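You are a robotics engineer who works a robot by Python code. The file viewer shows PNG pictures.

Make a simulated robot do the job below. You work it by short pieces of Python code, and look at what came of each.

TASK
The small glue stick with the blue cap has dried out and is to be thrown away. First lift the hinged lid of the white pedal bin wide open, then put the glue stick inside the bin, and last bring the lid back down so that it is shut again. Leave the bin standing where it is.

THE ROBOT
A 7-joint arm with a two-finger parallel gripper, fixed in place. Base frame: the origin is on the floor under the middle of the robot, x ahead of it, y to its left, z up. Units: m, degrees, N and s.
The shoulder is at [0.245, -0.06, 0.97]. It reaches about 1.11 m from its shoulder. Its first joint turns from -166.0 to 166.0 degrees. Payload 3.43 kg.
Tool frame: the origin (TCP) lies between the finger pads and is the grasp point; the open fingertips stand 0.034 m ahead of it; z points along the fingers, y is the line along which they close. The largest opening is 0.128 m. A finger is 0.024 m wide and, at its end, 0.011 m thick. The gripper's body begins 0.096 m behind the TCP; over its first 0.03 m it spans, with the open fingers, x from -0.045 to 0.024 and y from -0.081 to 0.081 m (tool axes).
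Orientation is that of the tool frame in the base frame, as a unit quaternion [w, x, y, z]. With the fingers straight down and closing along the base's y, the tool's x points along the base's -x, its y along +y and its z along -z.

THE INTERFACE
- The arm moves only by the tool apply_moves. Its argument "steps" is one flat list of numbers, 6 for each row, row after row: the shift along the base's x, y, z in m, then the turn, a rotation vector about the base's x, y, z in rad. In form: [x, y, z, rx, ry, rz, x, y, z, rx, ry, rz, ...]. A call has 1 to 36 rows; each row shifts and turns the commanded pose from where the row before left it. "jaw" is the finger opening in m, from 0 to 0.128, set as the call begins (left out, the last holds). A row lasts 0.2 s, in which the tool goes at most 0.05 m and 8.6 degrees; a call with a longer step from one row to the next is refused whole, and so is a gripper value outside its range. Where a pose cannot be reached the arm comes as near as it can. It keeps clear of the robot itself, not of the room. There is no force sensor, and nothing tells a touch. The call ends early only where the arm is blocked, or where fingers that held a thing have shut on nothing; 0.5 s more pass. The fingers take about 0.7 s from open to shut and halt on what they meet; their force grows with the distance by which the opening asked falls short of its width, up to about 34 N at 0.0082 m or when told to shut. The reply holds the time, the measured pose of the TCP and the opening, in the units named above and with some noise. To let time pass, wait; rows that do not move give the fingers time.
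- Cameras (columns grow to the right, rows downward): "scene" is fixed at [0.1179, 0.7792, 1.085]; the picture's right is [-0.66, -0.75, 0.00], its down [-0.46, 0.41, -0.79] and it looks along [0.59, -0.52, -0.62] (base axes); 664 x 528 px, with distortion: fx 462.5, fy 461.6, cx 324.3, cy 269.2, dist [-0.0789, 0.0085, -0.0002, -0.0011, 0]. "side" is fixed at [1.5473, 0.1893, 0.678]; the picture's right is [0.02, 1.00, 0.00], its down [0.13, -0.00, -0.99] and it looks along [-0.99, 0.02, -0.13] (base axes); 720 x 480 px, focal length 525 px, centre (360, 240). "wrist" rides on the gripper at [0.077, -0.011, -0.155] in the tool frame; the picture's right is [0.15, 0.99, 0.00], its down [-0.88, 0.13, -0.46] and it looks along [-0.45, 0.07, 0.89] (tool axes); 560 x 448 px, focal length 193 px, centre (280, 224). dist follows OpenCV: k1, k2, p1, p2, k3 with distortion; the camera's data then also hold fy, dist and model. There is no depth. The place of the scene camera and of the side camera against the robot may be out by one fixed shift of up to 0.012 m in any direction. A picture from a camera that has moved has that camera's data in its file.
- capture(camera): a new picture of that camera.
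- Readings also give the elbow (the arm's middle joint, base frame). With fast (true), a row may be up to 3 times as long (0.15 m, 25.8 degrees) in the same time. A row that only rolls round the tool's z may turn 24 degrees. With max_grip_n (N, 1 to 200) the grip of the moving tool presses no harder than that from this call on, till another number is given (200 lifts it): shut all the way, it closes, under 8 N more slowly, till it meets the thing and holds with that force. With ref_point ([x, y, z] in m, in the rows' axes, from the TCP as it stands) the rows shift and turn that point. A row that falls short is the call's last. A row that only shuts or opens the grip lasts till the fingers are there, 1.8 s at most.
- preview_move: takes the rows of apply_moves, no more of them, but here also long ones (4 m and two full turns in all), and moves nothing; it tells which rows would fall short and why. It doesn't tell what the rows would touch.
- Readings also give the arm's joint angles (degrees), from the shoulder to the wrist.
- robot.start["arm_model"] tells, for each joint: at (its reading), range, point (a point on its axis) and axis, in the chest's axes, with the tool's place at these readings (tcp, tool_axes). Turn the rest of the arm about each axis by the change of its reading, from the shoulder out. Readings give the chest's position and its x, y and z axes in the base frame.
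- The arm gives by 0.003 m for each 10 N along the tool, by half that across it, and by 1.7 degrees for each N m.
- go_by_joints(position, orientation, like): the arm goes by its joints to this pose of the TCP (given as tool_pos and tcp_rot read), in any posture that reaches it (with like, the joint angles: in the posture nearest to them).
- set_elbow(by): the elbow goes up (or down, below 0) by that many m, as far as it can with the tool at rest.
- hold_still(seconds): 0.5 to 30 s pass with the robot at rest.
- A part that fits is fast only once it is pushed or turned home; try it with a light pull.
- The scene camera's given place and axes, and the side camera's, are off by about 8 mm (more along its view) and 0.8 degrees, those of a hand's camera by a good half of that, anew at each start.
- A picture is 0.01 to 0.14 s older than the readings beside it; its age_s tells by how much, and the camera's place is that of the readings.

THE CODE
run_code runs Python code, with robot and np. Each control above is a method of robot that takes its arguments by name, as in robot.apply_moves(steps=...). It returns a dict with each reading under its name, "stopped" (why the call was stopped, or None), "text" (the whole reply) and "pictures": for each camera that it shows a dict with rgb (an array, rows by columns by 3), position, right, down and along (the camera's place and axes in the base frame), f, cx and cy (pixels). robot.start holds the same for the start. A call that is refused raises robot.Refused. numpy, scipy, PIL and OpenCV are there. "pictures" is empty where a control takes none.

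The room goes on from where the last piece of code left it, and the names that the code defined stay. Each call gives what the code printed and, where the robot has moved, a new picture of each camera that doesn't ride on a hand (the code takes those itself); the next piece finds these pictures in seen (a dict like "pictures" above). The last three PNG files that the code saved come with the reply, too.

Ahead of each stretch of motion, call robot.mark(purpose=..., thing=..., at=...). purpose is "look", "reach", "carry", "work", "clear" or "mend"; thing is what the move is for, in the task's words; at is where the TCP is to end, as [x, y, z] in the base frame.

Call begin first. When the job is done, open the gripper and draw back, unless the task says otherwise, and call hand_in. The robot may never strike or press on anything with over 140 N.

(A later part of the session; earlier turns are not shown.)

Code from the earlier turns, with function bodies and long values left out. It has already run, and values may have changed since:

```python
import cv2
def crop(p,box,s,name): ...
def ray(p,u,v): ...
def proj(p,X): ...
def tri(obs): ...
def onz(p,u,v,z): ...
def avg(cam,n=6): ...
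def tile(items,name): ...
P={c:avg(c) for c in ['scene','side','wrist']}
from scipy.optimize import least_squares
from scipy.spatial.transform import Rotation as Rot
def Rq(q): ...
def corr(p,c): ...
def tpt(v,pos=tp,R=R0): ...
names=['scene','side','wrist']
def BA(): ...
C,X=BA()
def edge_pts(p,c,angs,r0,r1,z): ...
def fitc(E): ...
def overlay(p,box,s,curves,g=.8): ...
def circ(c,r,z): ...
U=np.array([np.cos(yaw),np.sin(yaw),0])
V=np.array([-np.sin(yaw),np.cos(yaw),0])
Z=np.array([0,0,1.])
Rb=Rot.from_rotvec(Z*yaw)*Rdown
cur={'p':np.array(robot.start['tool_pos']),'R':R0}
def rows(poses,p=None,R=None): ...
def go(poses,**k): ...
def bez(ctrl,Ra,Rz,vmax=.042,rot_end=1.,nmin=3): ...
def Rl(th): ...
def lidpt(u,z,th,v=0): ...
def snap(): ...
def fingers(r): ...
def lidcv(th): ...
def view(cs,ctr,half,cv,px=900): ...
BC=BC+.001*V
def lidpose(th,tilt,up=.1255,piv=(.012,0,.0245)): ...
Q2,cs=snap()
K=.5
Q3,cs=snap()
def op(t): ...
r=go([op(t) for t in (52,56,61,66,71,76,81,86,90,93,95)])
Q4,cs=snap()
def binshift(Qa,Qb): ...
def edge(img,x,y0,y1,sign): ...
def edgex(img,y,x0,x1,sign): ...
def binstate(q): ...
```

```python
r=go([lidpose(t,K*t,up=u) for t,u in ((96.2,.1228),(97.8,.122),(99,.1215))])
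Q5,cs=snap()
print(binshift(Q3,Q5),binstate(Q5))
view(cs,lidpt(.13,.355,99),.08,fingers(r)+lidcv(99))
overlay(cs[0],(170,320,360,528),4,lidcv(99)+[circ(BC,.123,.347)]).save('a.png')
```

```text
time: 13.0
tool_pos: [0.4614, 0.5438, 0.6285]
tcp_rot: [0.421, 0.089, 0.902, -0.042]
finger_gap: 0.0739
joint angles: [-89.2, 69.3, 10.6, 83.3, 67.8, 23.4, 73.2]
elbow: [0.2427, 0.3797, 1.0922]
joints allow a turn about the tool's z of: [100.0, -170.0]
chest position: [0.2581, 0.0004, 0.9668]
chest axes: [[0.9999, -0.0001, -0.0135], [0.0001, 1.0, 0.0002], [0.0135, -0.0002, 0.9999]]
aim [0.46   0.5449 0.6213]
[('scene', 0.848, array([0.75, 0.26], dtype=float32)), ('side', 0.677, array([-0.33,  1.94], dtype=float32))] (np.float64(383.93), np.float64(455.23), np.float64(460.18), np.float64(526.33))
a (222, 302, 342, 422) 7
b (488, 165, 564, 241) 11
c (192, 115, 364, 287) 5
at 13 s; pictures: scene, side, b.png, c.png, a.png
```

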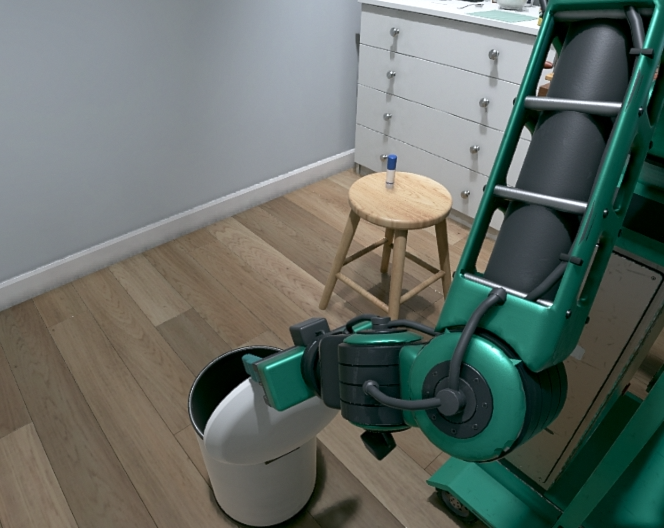

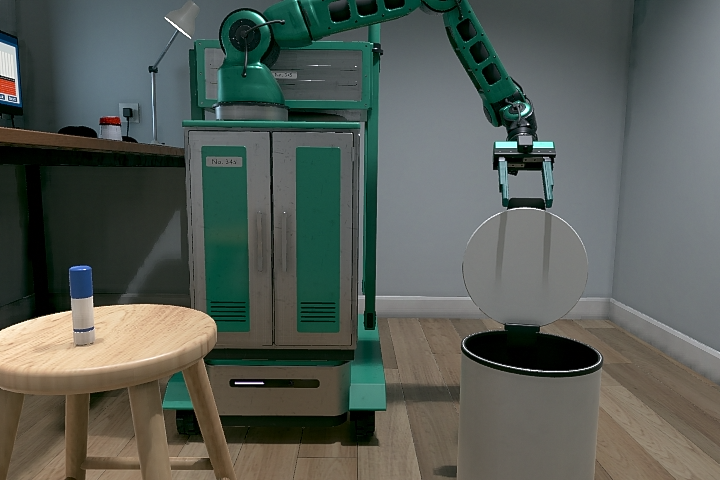

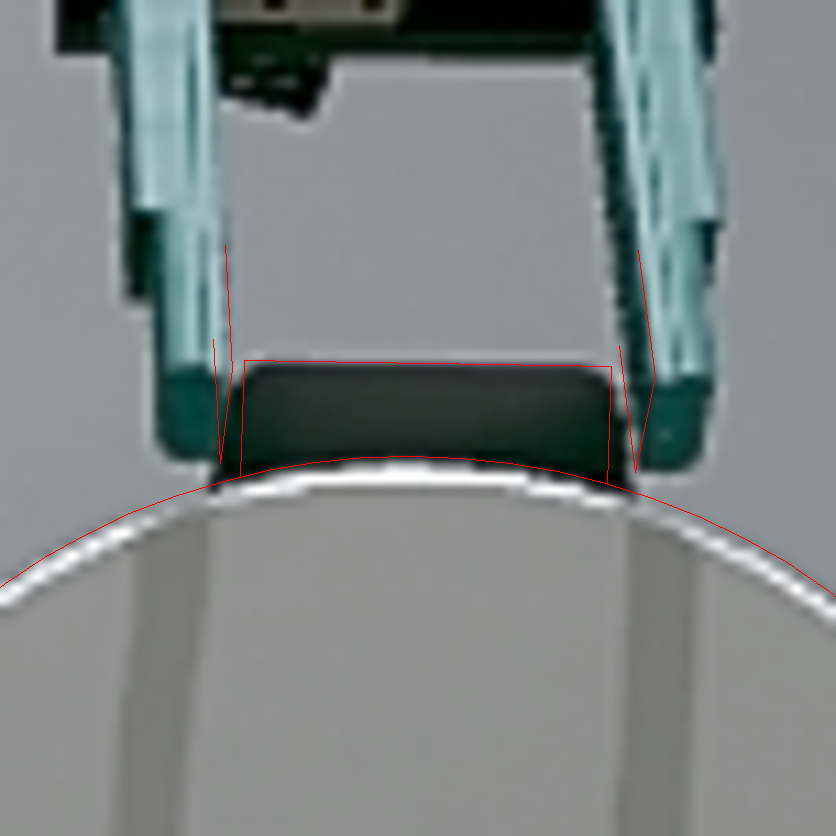

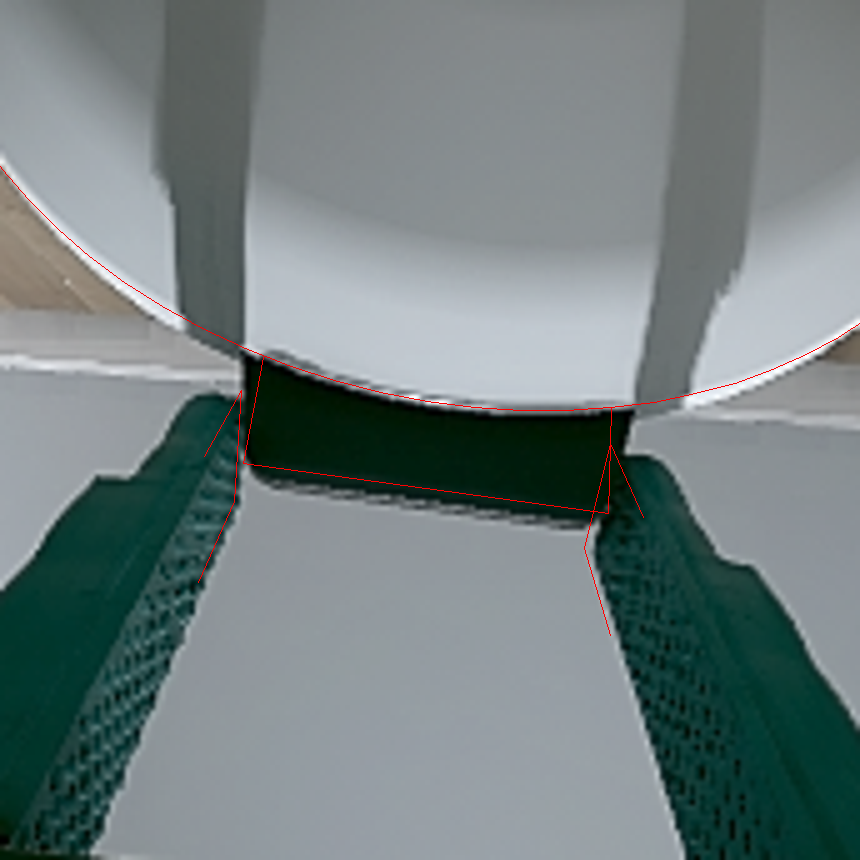

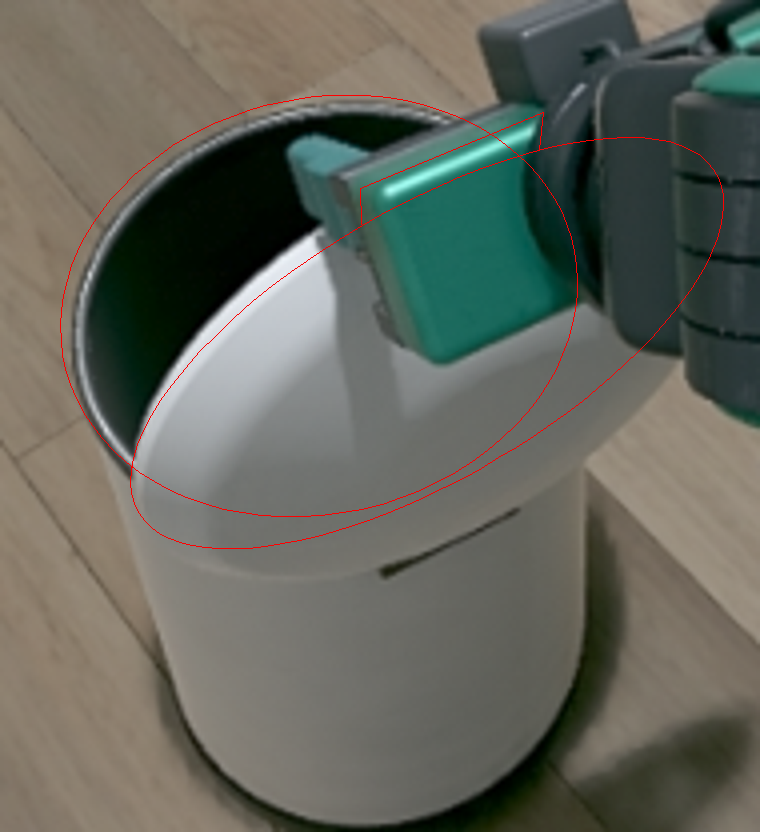

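```python
e=lidpose(93.7,K*93.7,up=.1242)
robot.mark(purpose='mend',thing='white pedal bin',at=e[0].round(4).tolist())
r=go([lidpose(t,K*t,up=u) for t,u in ((97.6,.1227),(95.5,.1236),(94.2,.124))]+[e])
Q6,cs=snap()
print(binshift(Q3,Q6),binstate(Q6))
```

```text
time: 14.2
tool_pos: [0.4829, 0.5392, 0.63]
tcp_rot: [0.396, 0.089, 0.913, -0.038]
finger_gap: 0.0739
joint angles: [-85.6, 66.9, 11.6, 86.1, 64.3, 21.7, 73.1]
elbow: [0.2693, 0.3759, 1.1108]
joints allow a turn about the tool's z of: [100.0, -200.0]
chest position: [0.2581, 0.0006, 0.9668]
chest axes: [[0.9999, -0.0001, -0.0136], [0.0001, 1.0, -0.0001], [0.0136, 0.0001, 0.9999]]
aim [0.4833 0.5403 0.6271]
[('scene', 0.818, array([0.43, 0.17], dtype=float32)), ('side', 0.992, array([-0.31, -0.41], dtype=float32))] (np.float64(383.0), np.float64(457.85), np.float64(460.74), np.float64(526.18))
at 14 s; pictures: scene, side
```

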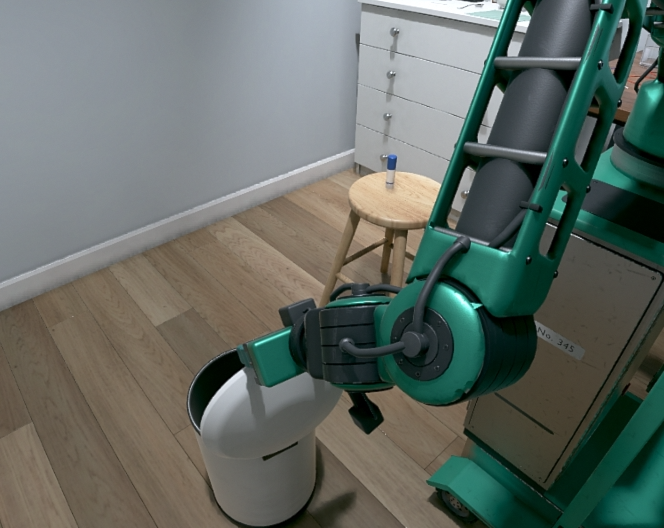

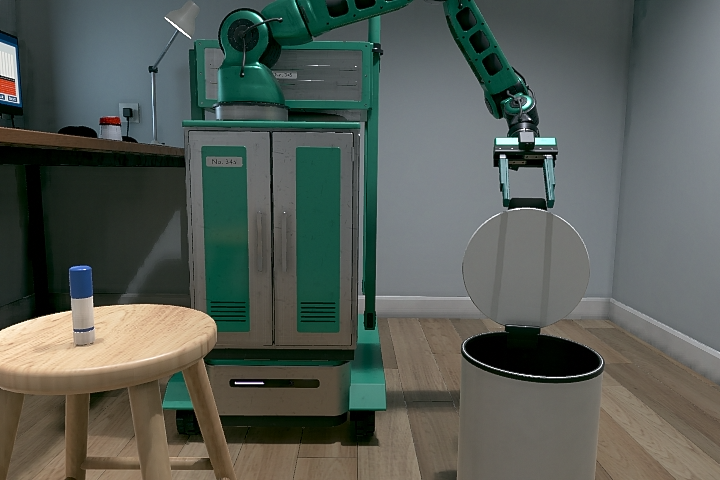

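```python
robot.mark(purpose='clear',thing='lid of the white pedal bin',at=cur['p'].round(4).tolist())
r=go([(cur['p'],cur['R'])],jaw=.095);r7=r
Q7,cs=snap()
print(binshift(Q3,Q7),binstate(Q7))
view(cs,lidpt(.13,.355,95),.08,fingers(r)+lidcv(95))
overlay(cs[0],(170,320,360,528),4,lidcv(95)+[circ(BC,.123,.347)]).save('a.png')
```

```text
time: 14.9
tool_pos: [0.4826, 0.5403, 0.6272]
tcp_rot: [0.396, 0.088, 0.913, -0.038]
finger_gap: 0.0949
joint angles: [-85.5, 67.1, 11.5, 86.1, 64.2, 21.6, 73.1]
elbow: [0.2729, 0.3748, 1.1091]
joints allow a turn about the tool's z of: [100.0, -200.0]
chest position: [0.2582, 0.0006, 0.9668]
chest axes: [[0.9999, 0.0, -0.0136], [0.0, 1.0, -0.0001], [0.0136, 0.0001, 0.9999]]
aim [0.4833 0.5403 0.6271]
[('scene', 0.797, array([0.37, 0.16], dtype=float32)), ('side', 0.993, array([-0.34, -0.4 ], dtype=float32))] (np.float64(383.0), np.float64(457.75), np.float64(460.83), np.float64(526.2))
a (218, 293, 336, 411) 7
b (488, 164, 566, 242) 11
c (191, 114, 367, 290) 5
at 15 s; pictures: scene, side, b.png, c.png, a.png
```

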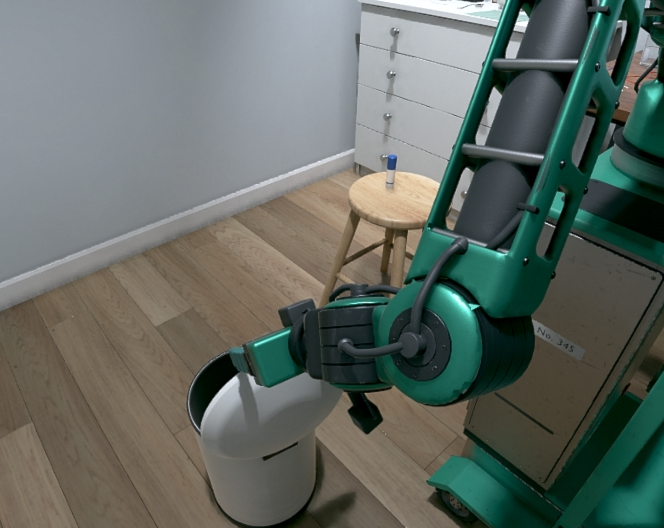

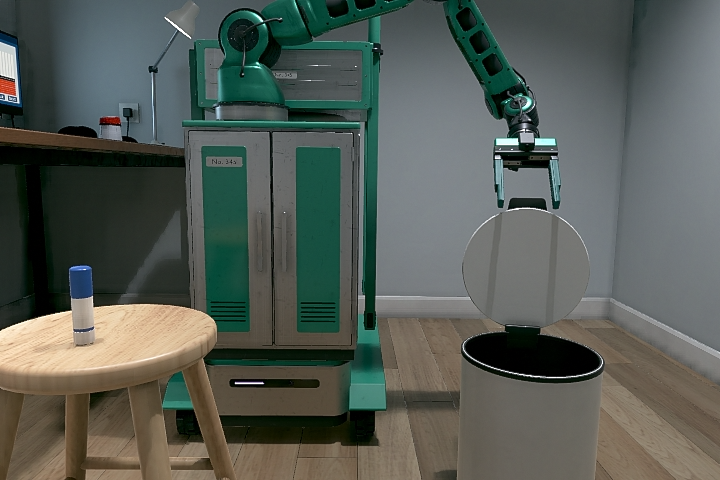

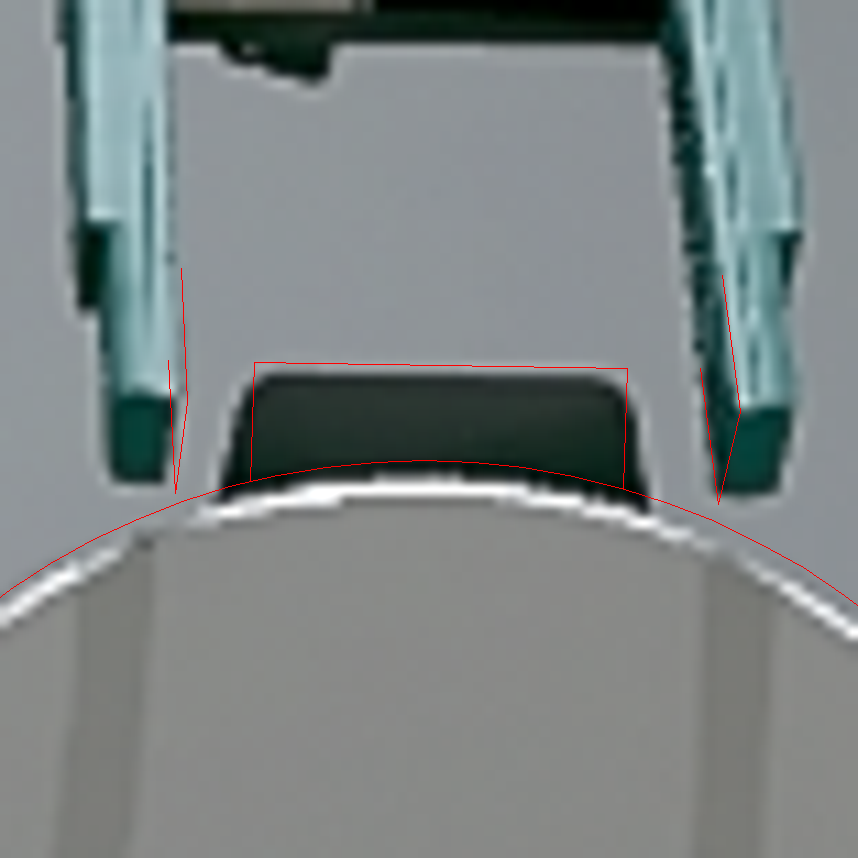

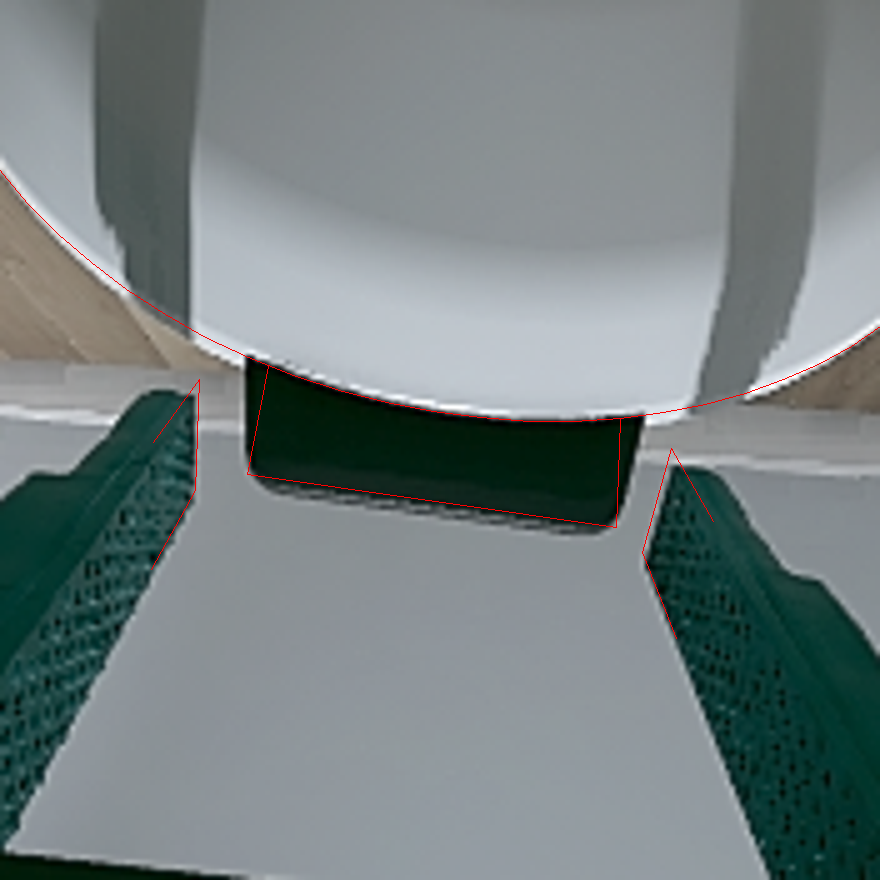

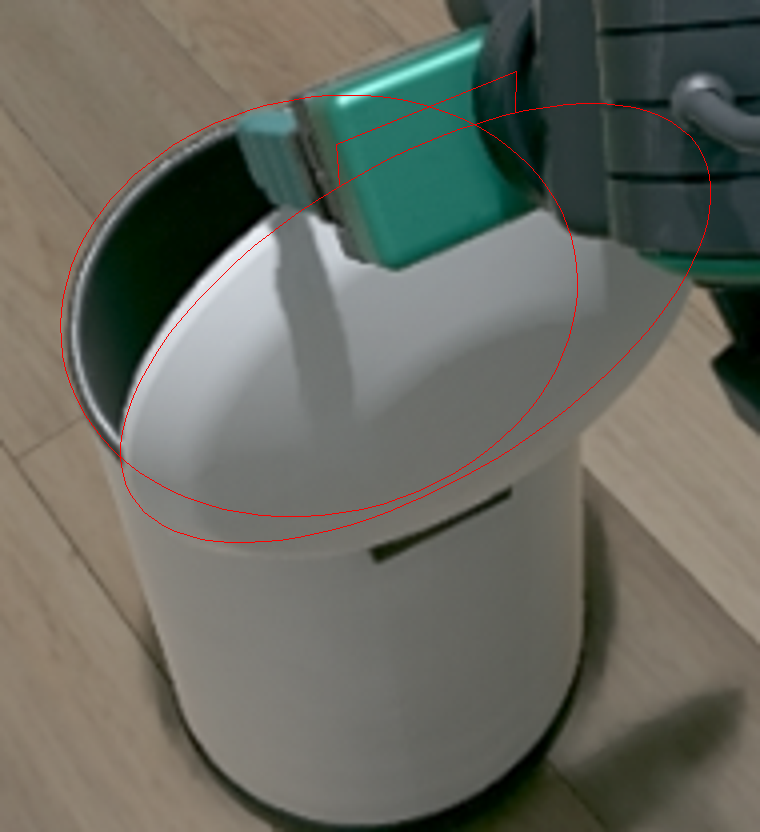

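```python
GS=np.array([.8938,-.1542,.522])
p0=cur['p'];pre=GS+[0,0,.075]
ps=bez([p0,p0+[0,0,.07],p0+[0,0,.16],pre+[-.1,.3,.13],pre+[0,0,.13],pre],cur['R'],Rb,vmax=.046,rot_end=.8)
for q,_ in ps[:6]:print((q-p0).round(3))
pv=robot.preview_move(steps=rows(ps))['text'];print(len(ps),pv)
if pv.startswith('every'):
    robot.mark(purpose='reach',thing='glue stick',at=GS.tolist())
    r=go(ps)
    Q8,cs=snap()
    view(cs,GS,.09,fingers(r)+[circ(GS,.014,.546),circ(GS,.014,.45)])
```

```text
[ 0.    -0.     0.018]
[ 0.008 -0.01   0.051]
[ 0.029 -0.04   0.077]
[ 0.054 -0.074  0.091]
[ 0.08  -0.111  0.099]
[ 0.105 -0.147  0.103]
22 every row is in reach
time: 19.8
tool_pos: [0.8908, -0.1546, 0.599]
tcp_rot: [0.0, 0.097, 0.995, -0.001]
finger_gap: 0.0949
joint angles: [4.5, 56.2, -6.9, 93.7, -6.7, 29.2, 6.1]
elbow: [0.6455, -0.0961, 1.1887]
joints allow a turn about the tool's z of: [200.0, -210.0]
chest position: [0.2584, 0.0005, 0.9667]
chest axes: [[0.9999, 0.0, -0.0139], [0.0, 1.0, 0.0], [0.0139, 0.0, 0.9999]]
aim [ 0.8938 -0.1542  0.597 ]
a (359, 131, 423, 195) 14
b (10, 216, 152, 358) 6
c (203, 124, 349, 270) 6
at 20 s; pictures: scene, side, a.png, b.png, c.png
```

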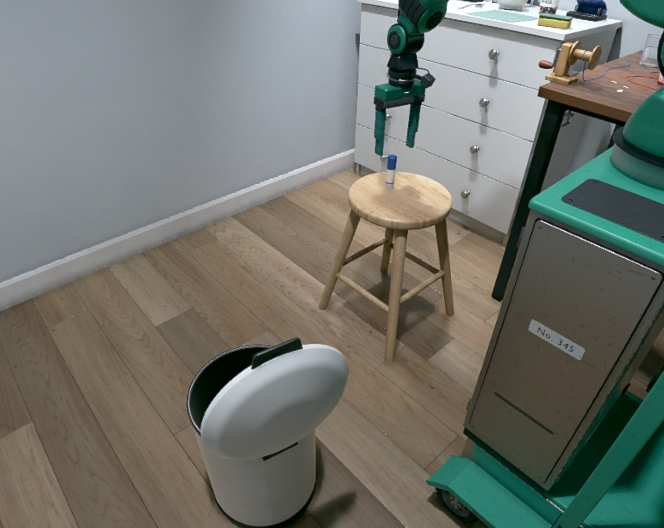

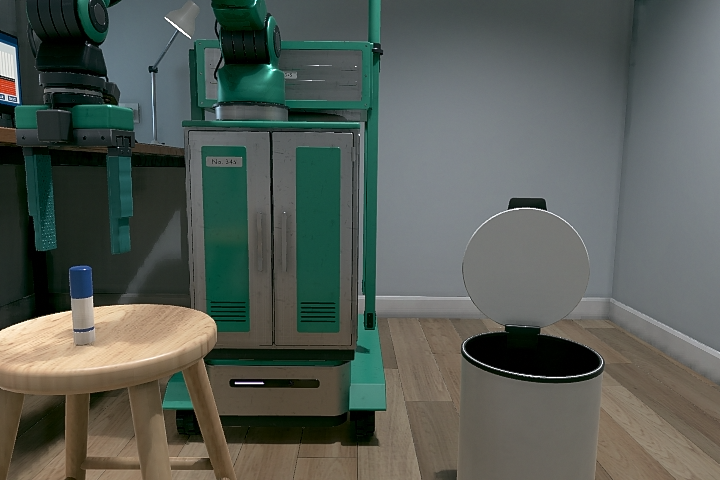

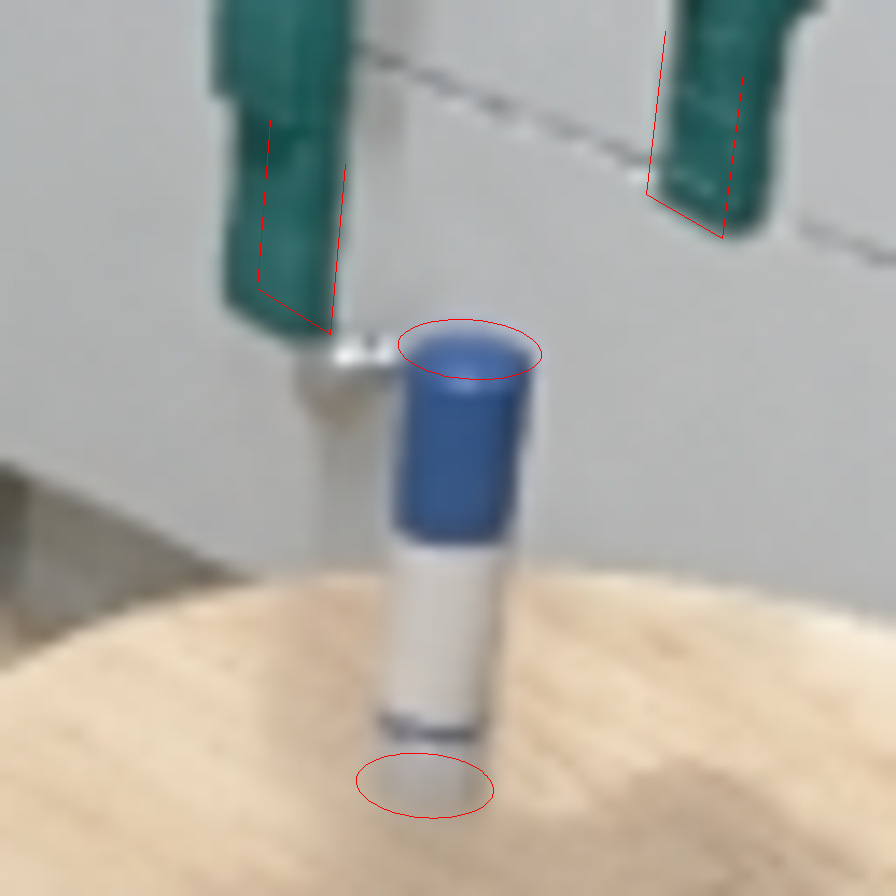

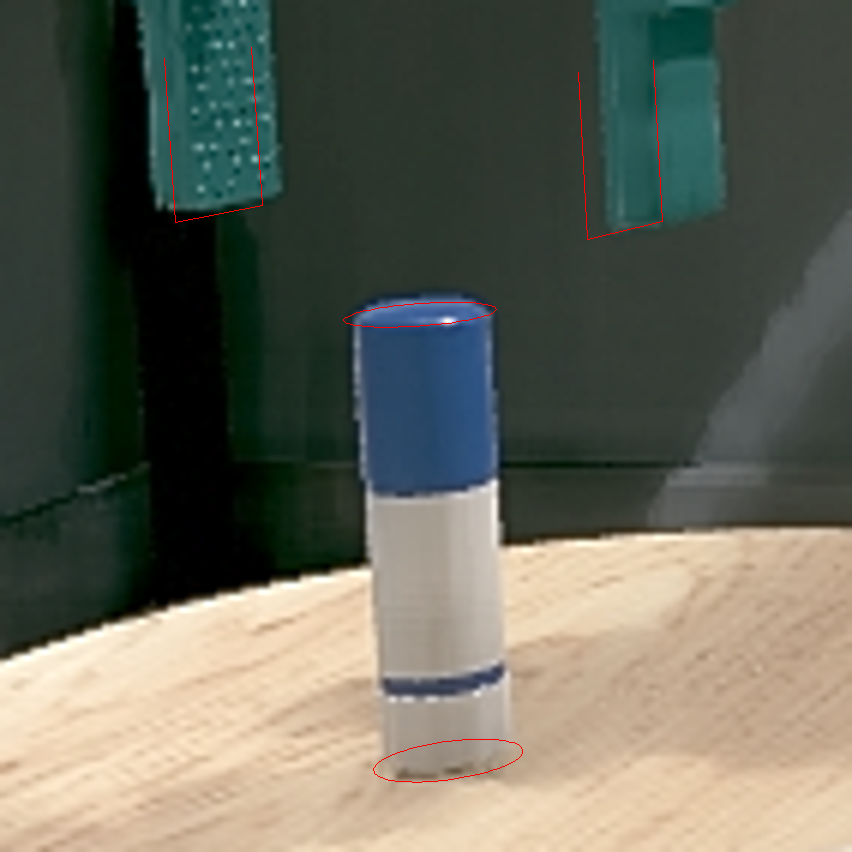

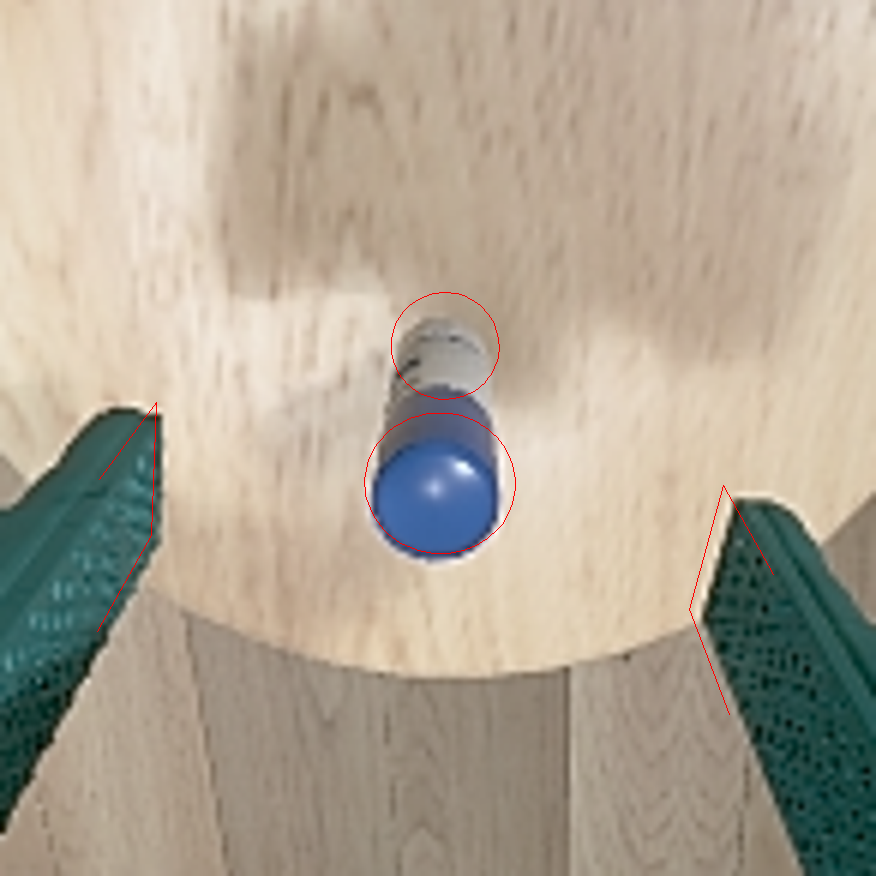

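```python
GS2=np.array([.8965,-.1565,.520])
robot.mark(purpose='reach',thing='glue stick',at=GS2.tolist())
r=go(bez([cur['p'],GS2+[0,0,.04],GS2],cur['R'],Rb,vmax=.03),jaw=.05,max_grip_n=15)
r=go([(GS2,Rb)],jaw=0.0)
Q9,cs=snap()
view(cs,GS,.09,[])
# arm model, to check the forearm against the open lid
AM=robot.start['arm_model']
def fk(q):
    Rc=np.array(robot.start['chest axes']).T;pc=np.array(robot.start['chest position'])
    R=np.eye(3);t=np.zeros(3);out=[]
    for i in range(7):
        p=np.array(AM['point'][i]);out.append(pc+Rc@(R@p+t))
        Ri=Rot.from_rotvec(np.array(AM['axis'][i])*np.radians(q[i]-AM['at'][i])).as_matrix()
        t=t+R@(p-Ri@p);R=R@Ri
    out.append(pc+Rc@(R@np.array(AM['tcp'])+t))
    return np.array(out),Rc@R@np.array(AM['tool_axes']).T
def ik(p,R,j3):
    f=lambda q:np.r_[(fk(q)[0][-1]-p)*100,(Rot.from_matrix(fk(q)[1])*R.inv()).as_rotvec()*30,(q[2]-j3)]
    return least_squares(f,[-50,100,j3,50,15,40,45]).x
LP=np.array(lidcv(95)[0]+lidcv(95)[1])
for j3 in (-10,0,12):
  for z in (.45,.3,.22):
    q=ik(BC+.015*U-.005*V+z*Z,Rb,j3);J=fk(q)[0]
    seg=np.concatenate([np.linspace(J[i],J[i+1],30) for i in range(3,7)])
    print(j3,z,q.round(0),np.linalg.norm(seg[:,None]-LP[None],axis=2).min().round(3))
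```

```text
time: 21.1
tool_pos: [0.8943, -0.1584, 0.5194]
tcp_rot: [-0.001, 0.097, 0.995, 0.0]
finger_gap: 0.0735
joint angles: [5.3, 64.9, -6.3, 88.9, -6.6, 25.5, 6.0]
elbow: [0.6695, -0.1043, 1.1263]
joints allow a turn about the tool's z of: [210.0, -220.0]
chest position: [0.2585, 0.0006, 0.9667]
chest axes: [[0.9999, 0.0, -0.014], [0.0, 1.0, 0.0], [0.014, 0.0, 0.9999]]
aim [ 0.8965 -0.1565  0.52  ]
time: 24.1
tool_pos: [0.8943, -0.1582, 0.5197]
tcp_rot: [-0.002, 0.098, 0.995, -0.001]
finger_gap: 0.0243
joint angles: [5.2, 64.9, -6.3, 89.0, -6.4, 25.4, 6.1]
elbow: [0.6695, -0.1043, 1.1263]
joints allow a turn about the tool's z of: [210.0, -220.0]
chest position: [0.2584, 0.0006, 0.9667]
chest axes: [[0.9999, 0.0, -0.0138], [0.0, 1.0, 0.0], [0.0138, 0.0, 0.9999]]
aim [ 0.8965 -0.1565  0.52  ]
a (359, 131, 423, 195) 14
b (10, 216, 152, 358) 6
c (173, 120, 385, 332) 4
-10 0.45 [-59.  78. -10.  73. -11.  29.  74.] 0.167
-10 0.3 [-58.  97. -10.  52. -12.  30.  76.] 0.145
-10 0.22 [-56. 113. -10.  28. -12.  38.  78.] 0.13
0 0.45 [-54.  77.  -0.  73.  -0.  30.  66.] 0.167
0 0.3 [-54.  97.  -0.  52.  -0.  31.  66.] 0.145
0 0.22 [-54. 112.  -0.  29.  -0.  39.  66.] 0.123
12 0.45 [-49.  78.  12.  72.  13.  29.  56.] 0.167
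12 0.3 [-50.  97.  12.  52.  14.  30.  53.] 0.141
12 0.22 [-53. 113.  12.  27.  14.  38.  50.] 0.113
at 24 s; pictures: scene, side, a.png, b.png, c.png
```

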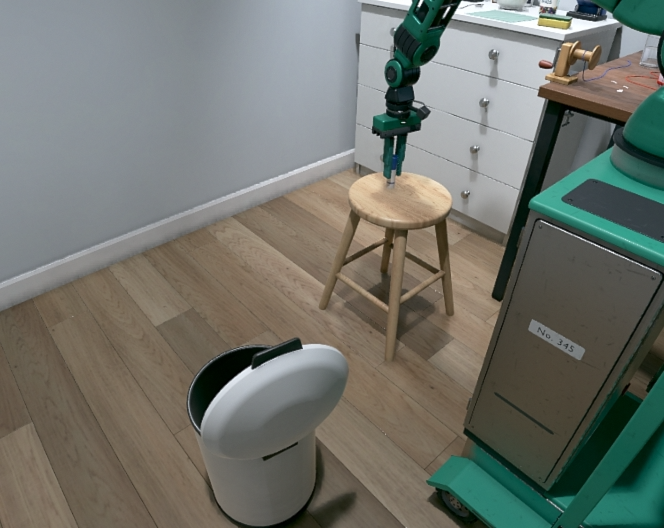

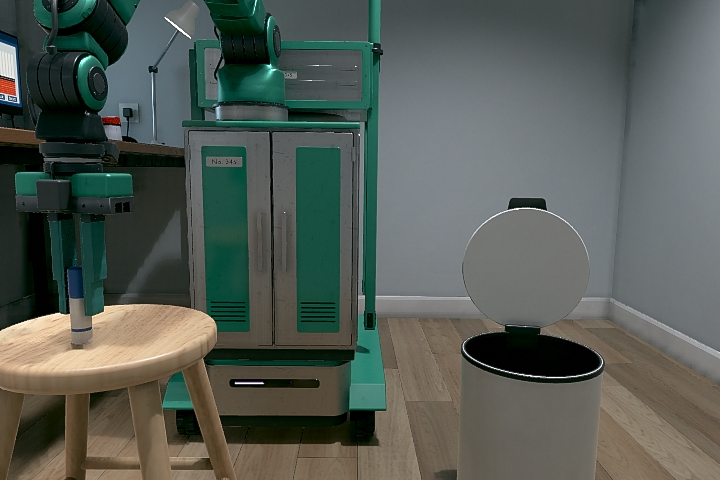

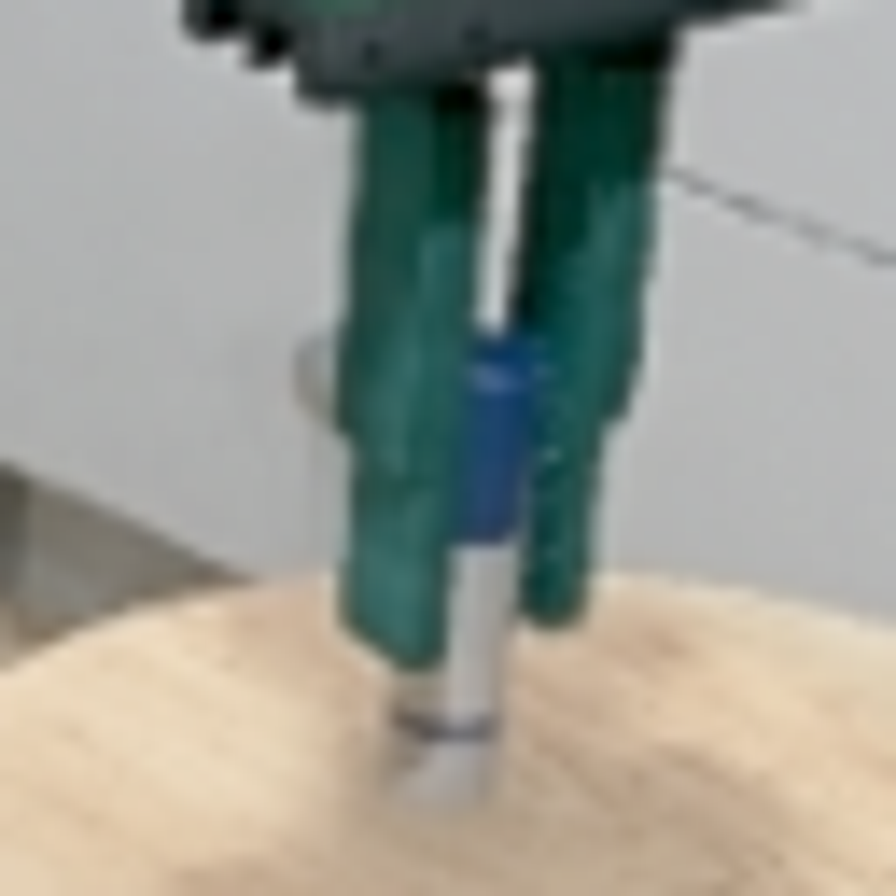

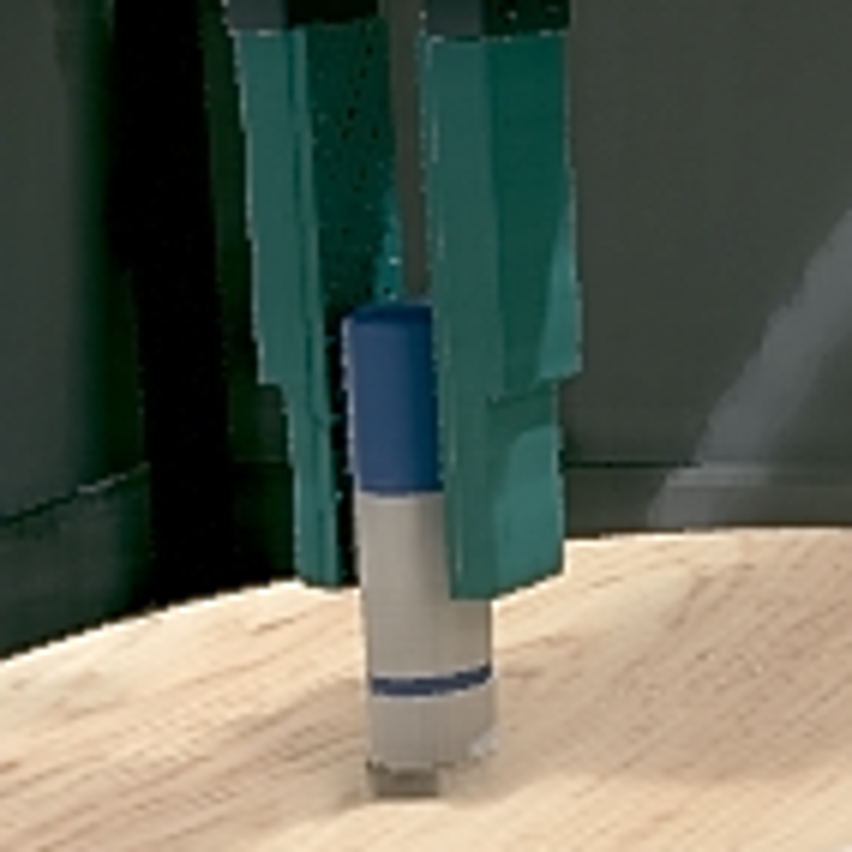

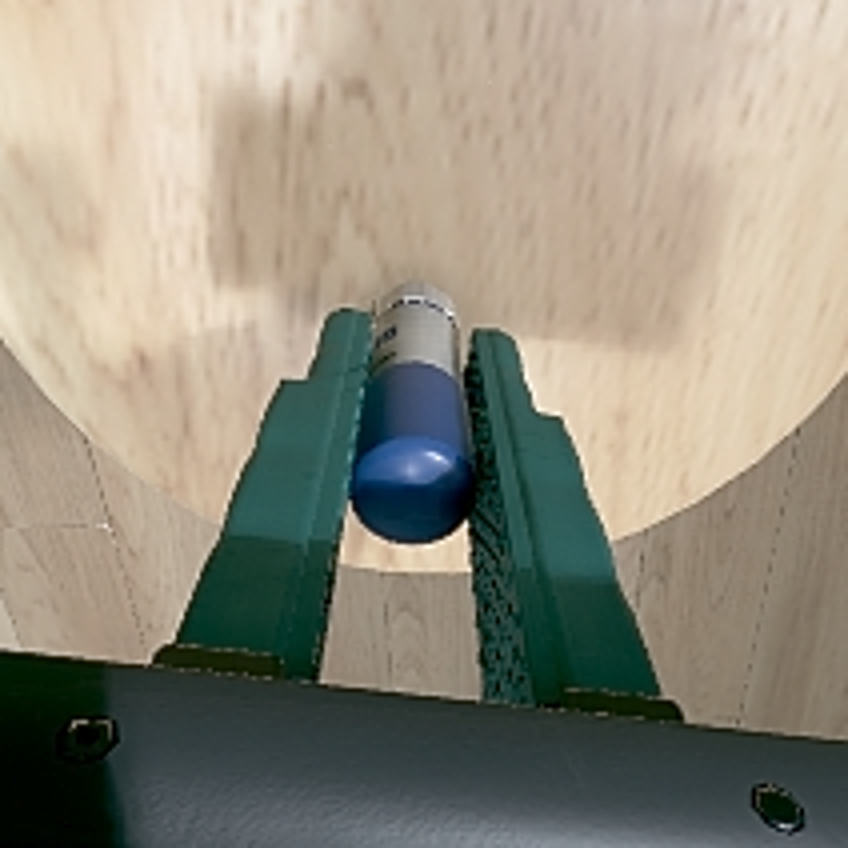

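```python
DP=BC+.015*U-.005*V
p0=cur['p'];pre=DP+.45*Z
ps=bez([p0,p0+[0,0,.13],pre+[.05,-.12,.17],pre+[0,0,.13],pre],cur['R'],Rb,vmax=.046)
pv=robot.preview_move(steps=rows(ps+[(DP+z*Z,Rb) for z in (.35,.25,.23,.22,.21)]))['text'];print(len(ps),pv)
robot.mark(purpose='carry',thing='glue stick',at=(DP+.225*Z).round(4).tolist())
r=go(ps)
Q10,cs=snap()
overlay(cs[2],(0,0,560,448),2,[circ(BC,.112,.347),circ(BC,.11,.02),[DP+.02*Z]],g=.45).save('c.png')
```

```text
20 every row is in reach
time: 28.4
tool_pos: [0.6474, 0.5028, 0.4512]
tcp_rot: [0.001, 0.098, 0.995, 0.002]
finger_gap: 0.0242
joint angles: [-47.5, 76.8, 16.5, 74.7, 18.7, 27.0, 53.6]
elbow: [0.5407, 0.2837, 1.0372]
joints allow a turn about the tool's z of: [160.0, -290.0]
chest position: [0.2583, 0.0006, 0.9667]
chest axes: [[0.9999, 0.0, -0.0138], [0.0, 1.0, -0.0001], [0.0138, 0.0001, 0.9999]]
aim [0.6474 0.5027 0.45  ]
at 28 s; pictures: scene, side, c.png
```

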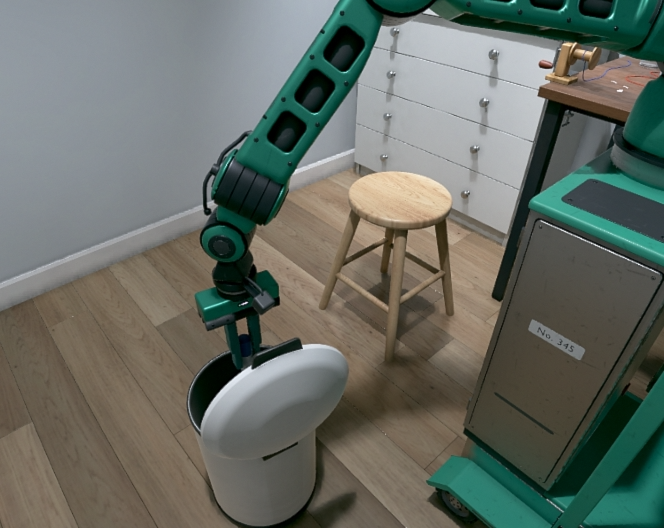

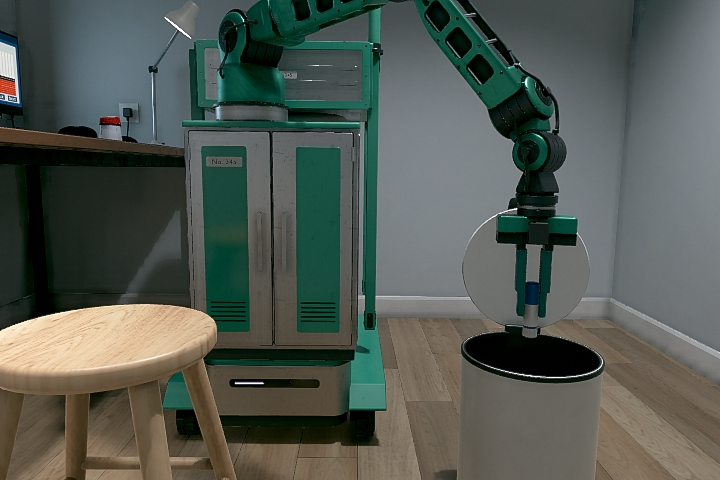

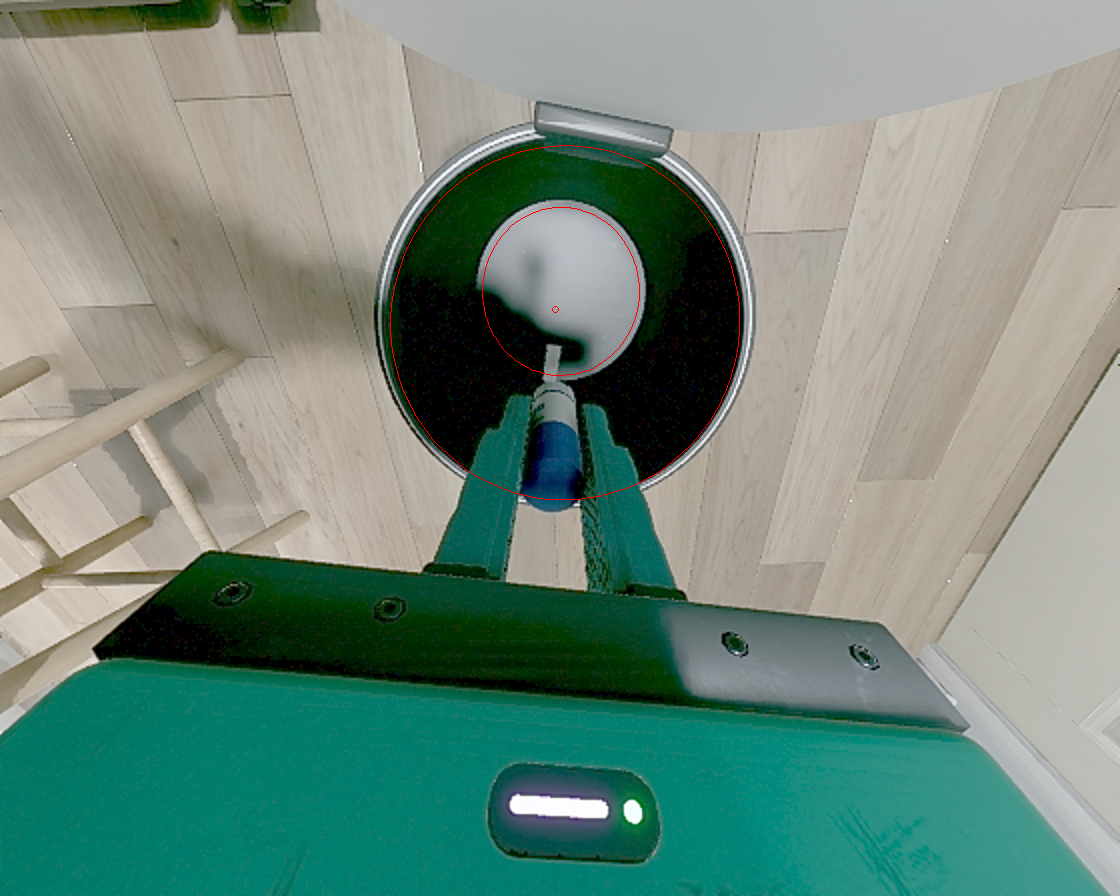

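```python
r=go(bez([cur['p'],DP+.225*Z],cur['R'],Rb,vmax=.035))
Q11,cs=snap()
print(binshift(Q8,Q11))
overlay(cs[2],(0,0,560,448),2,[],g=.45).save('c.png')
```

```text
time: 30.8
tool_pos: [0.6463, 0.5021, 0.2257]
tcp_rot: [0.0, 0.098, 0.995, 0.001]
finger_gap: 0.0242
joint angles: [-52.2, 108.1, 12.7, 36.6, 15.1, 33.3, 50.8]
elbow: [0.4958, 0.276, 0.7876]
joints allow a turn about the tool's z of: [150.0, -280.0]
chest position: [0.2583, 0.0006, 0.9667]
chest axes: [[0.9999, 0.0, -0.0138], [0.0, 1.0, -0.0001], [0.0138, 0.0001, 0.9999]]
aim [0.6474 0.5027 0.225 ]
[('scene', 1.0, array([0.  , 0.01], dtype=float32)), ('side', 0.998, array([0.02, 0.01], dtype=float32))]
at 31 s; pictures: scene, side, c.png
```

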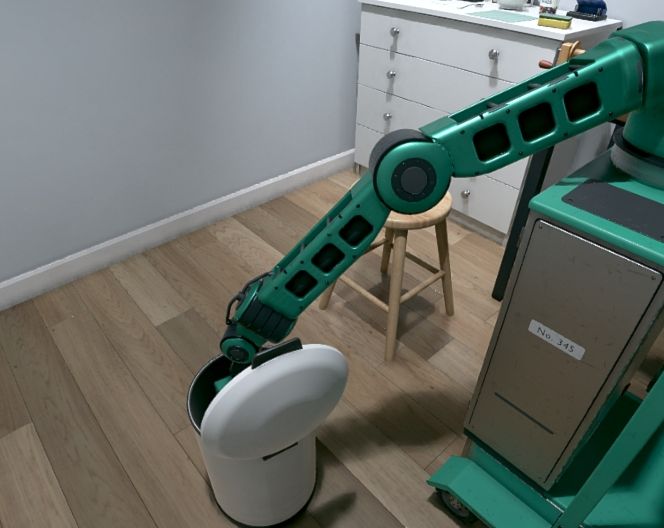

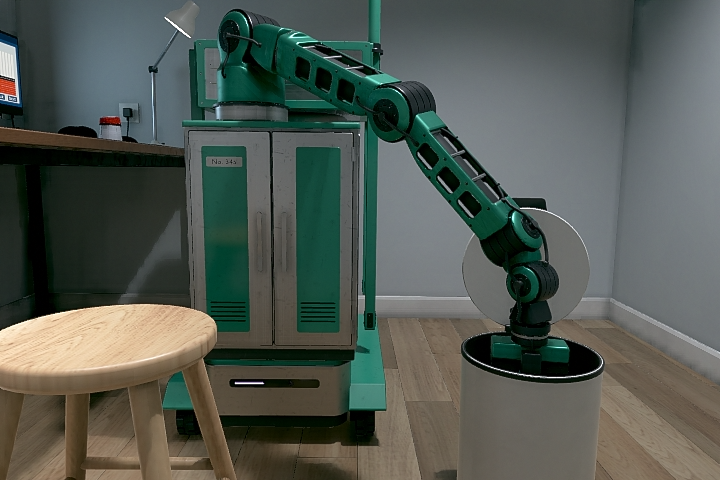

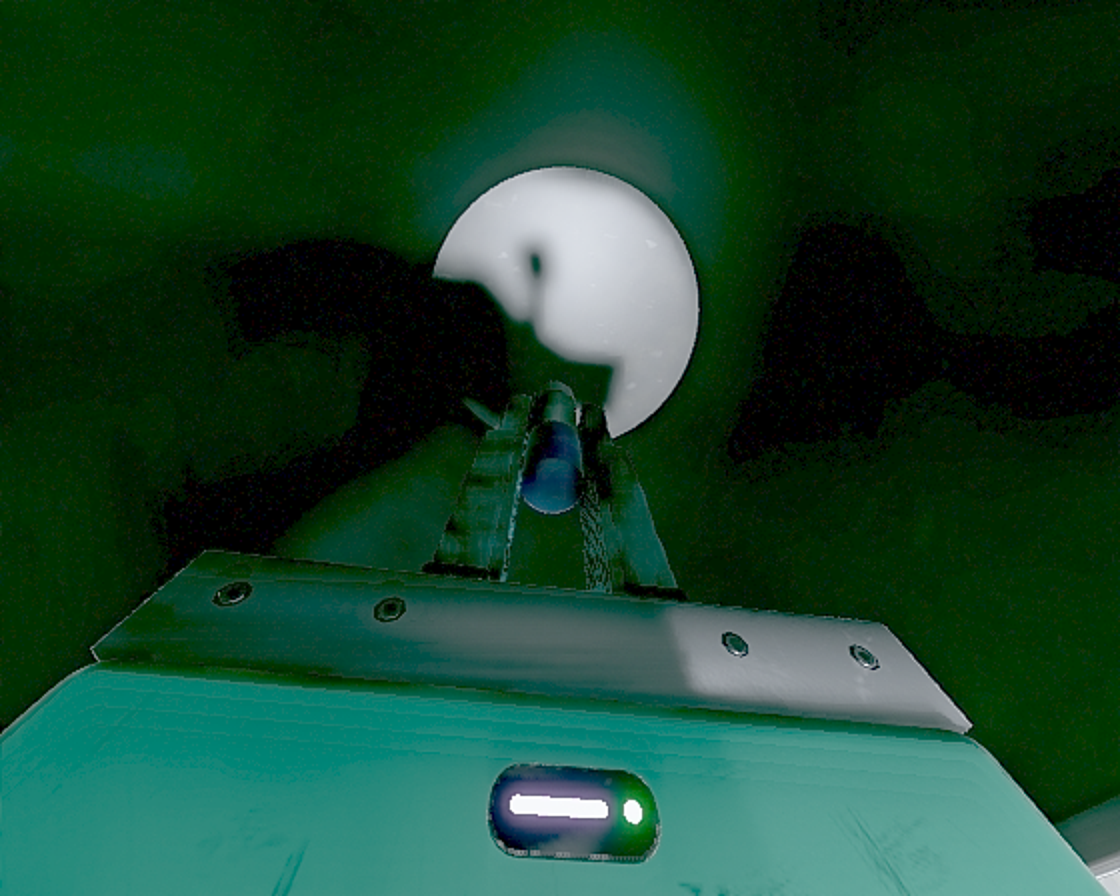

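```python
robot.mark(purpose='clear',thing='glue stick',at=cur['p'].round(4).tolist())
r=go([(cur['p'],Rb)],jaw=.092)
Q12,cs=snap()
overlay(cs[2],(180,50,400,270),4,[],g=.45).save('c.png')
# measure the open lid's tab
cs8=[corr(Q8[n],C[n]) for n in names]
overlay(cs8[0],(240,325,320,385),11,lidcv(95)).save('a.png')
overlay(cs8[1],(495,190,560,225),12,lidcv(95)).save('b.png')
```

```text
time: 32.0
tool_pos: [0.648, 0.5026, 0.2263]
tcp_rot: [-0.001, 0.098, 0.995, 0.001]
finger_gap: 0.0921
joint angles: [-52.2, 108.2, 12.6, 36.3, 15.0, 33.7, 50.7]
elbow: [0.4964, 0.279, 0.7886]
joints allow a turn about the tool's z of: [150.0, -280.0]
chest position: [0.2583, 0.0006, 0.9667]
chest axes: [[0.9999, 0.0, -0.0138], [0.0, 1.0, -0.0001], [0.0138, 0.0001, 0.9999]]
aim [0.6474 0.5027 0.225 ]
at 32 s; pictures: scene, side, c.png, a.png, b.png
```

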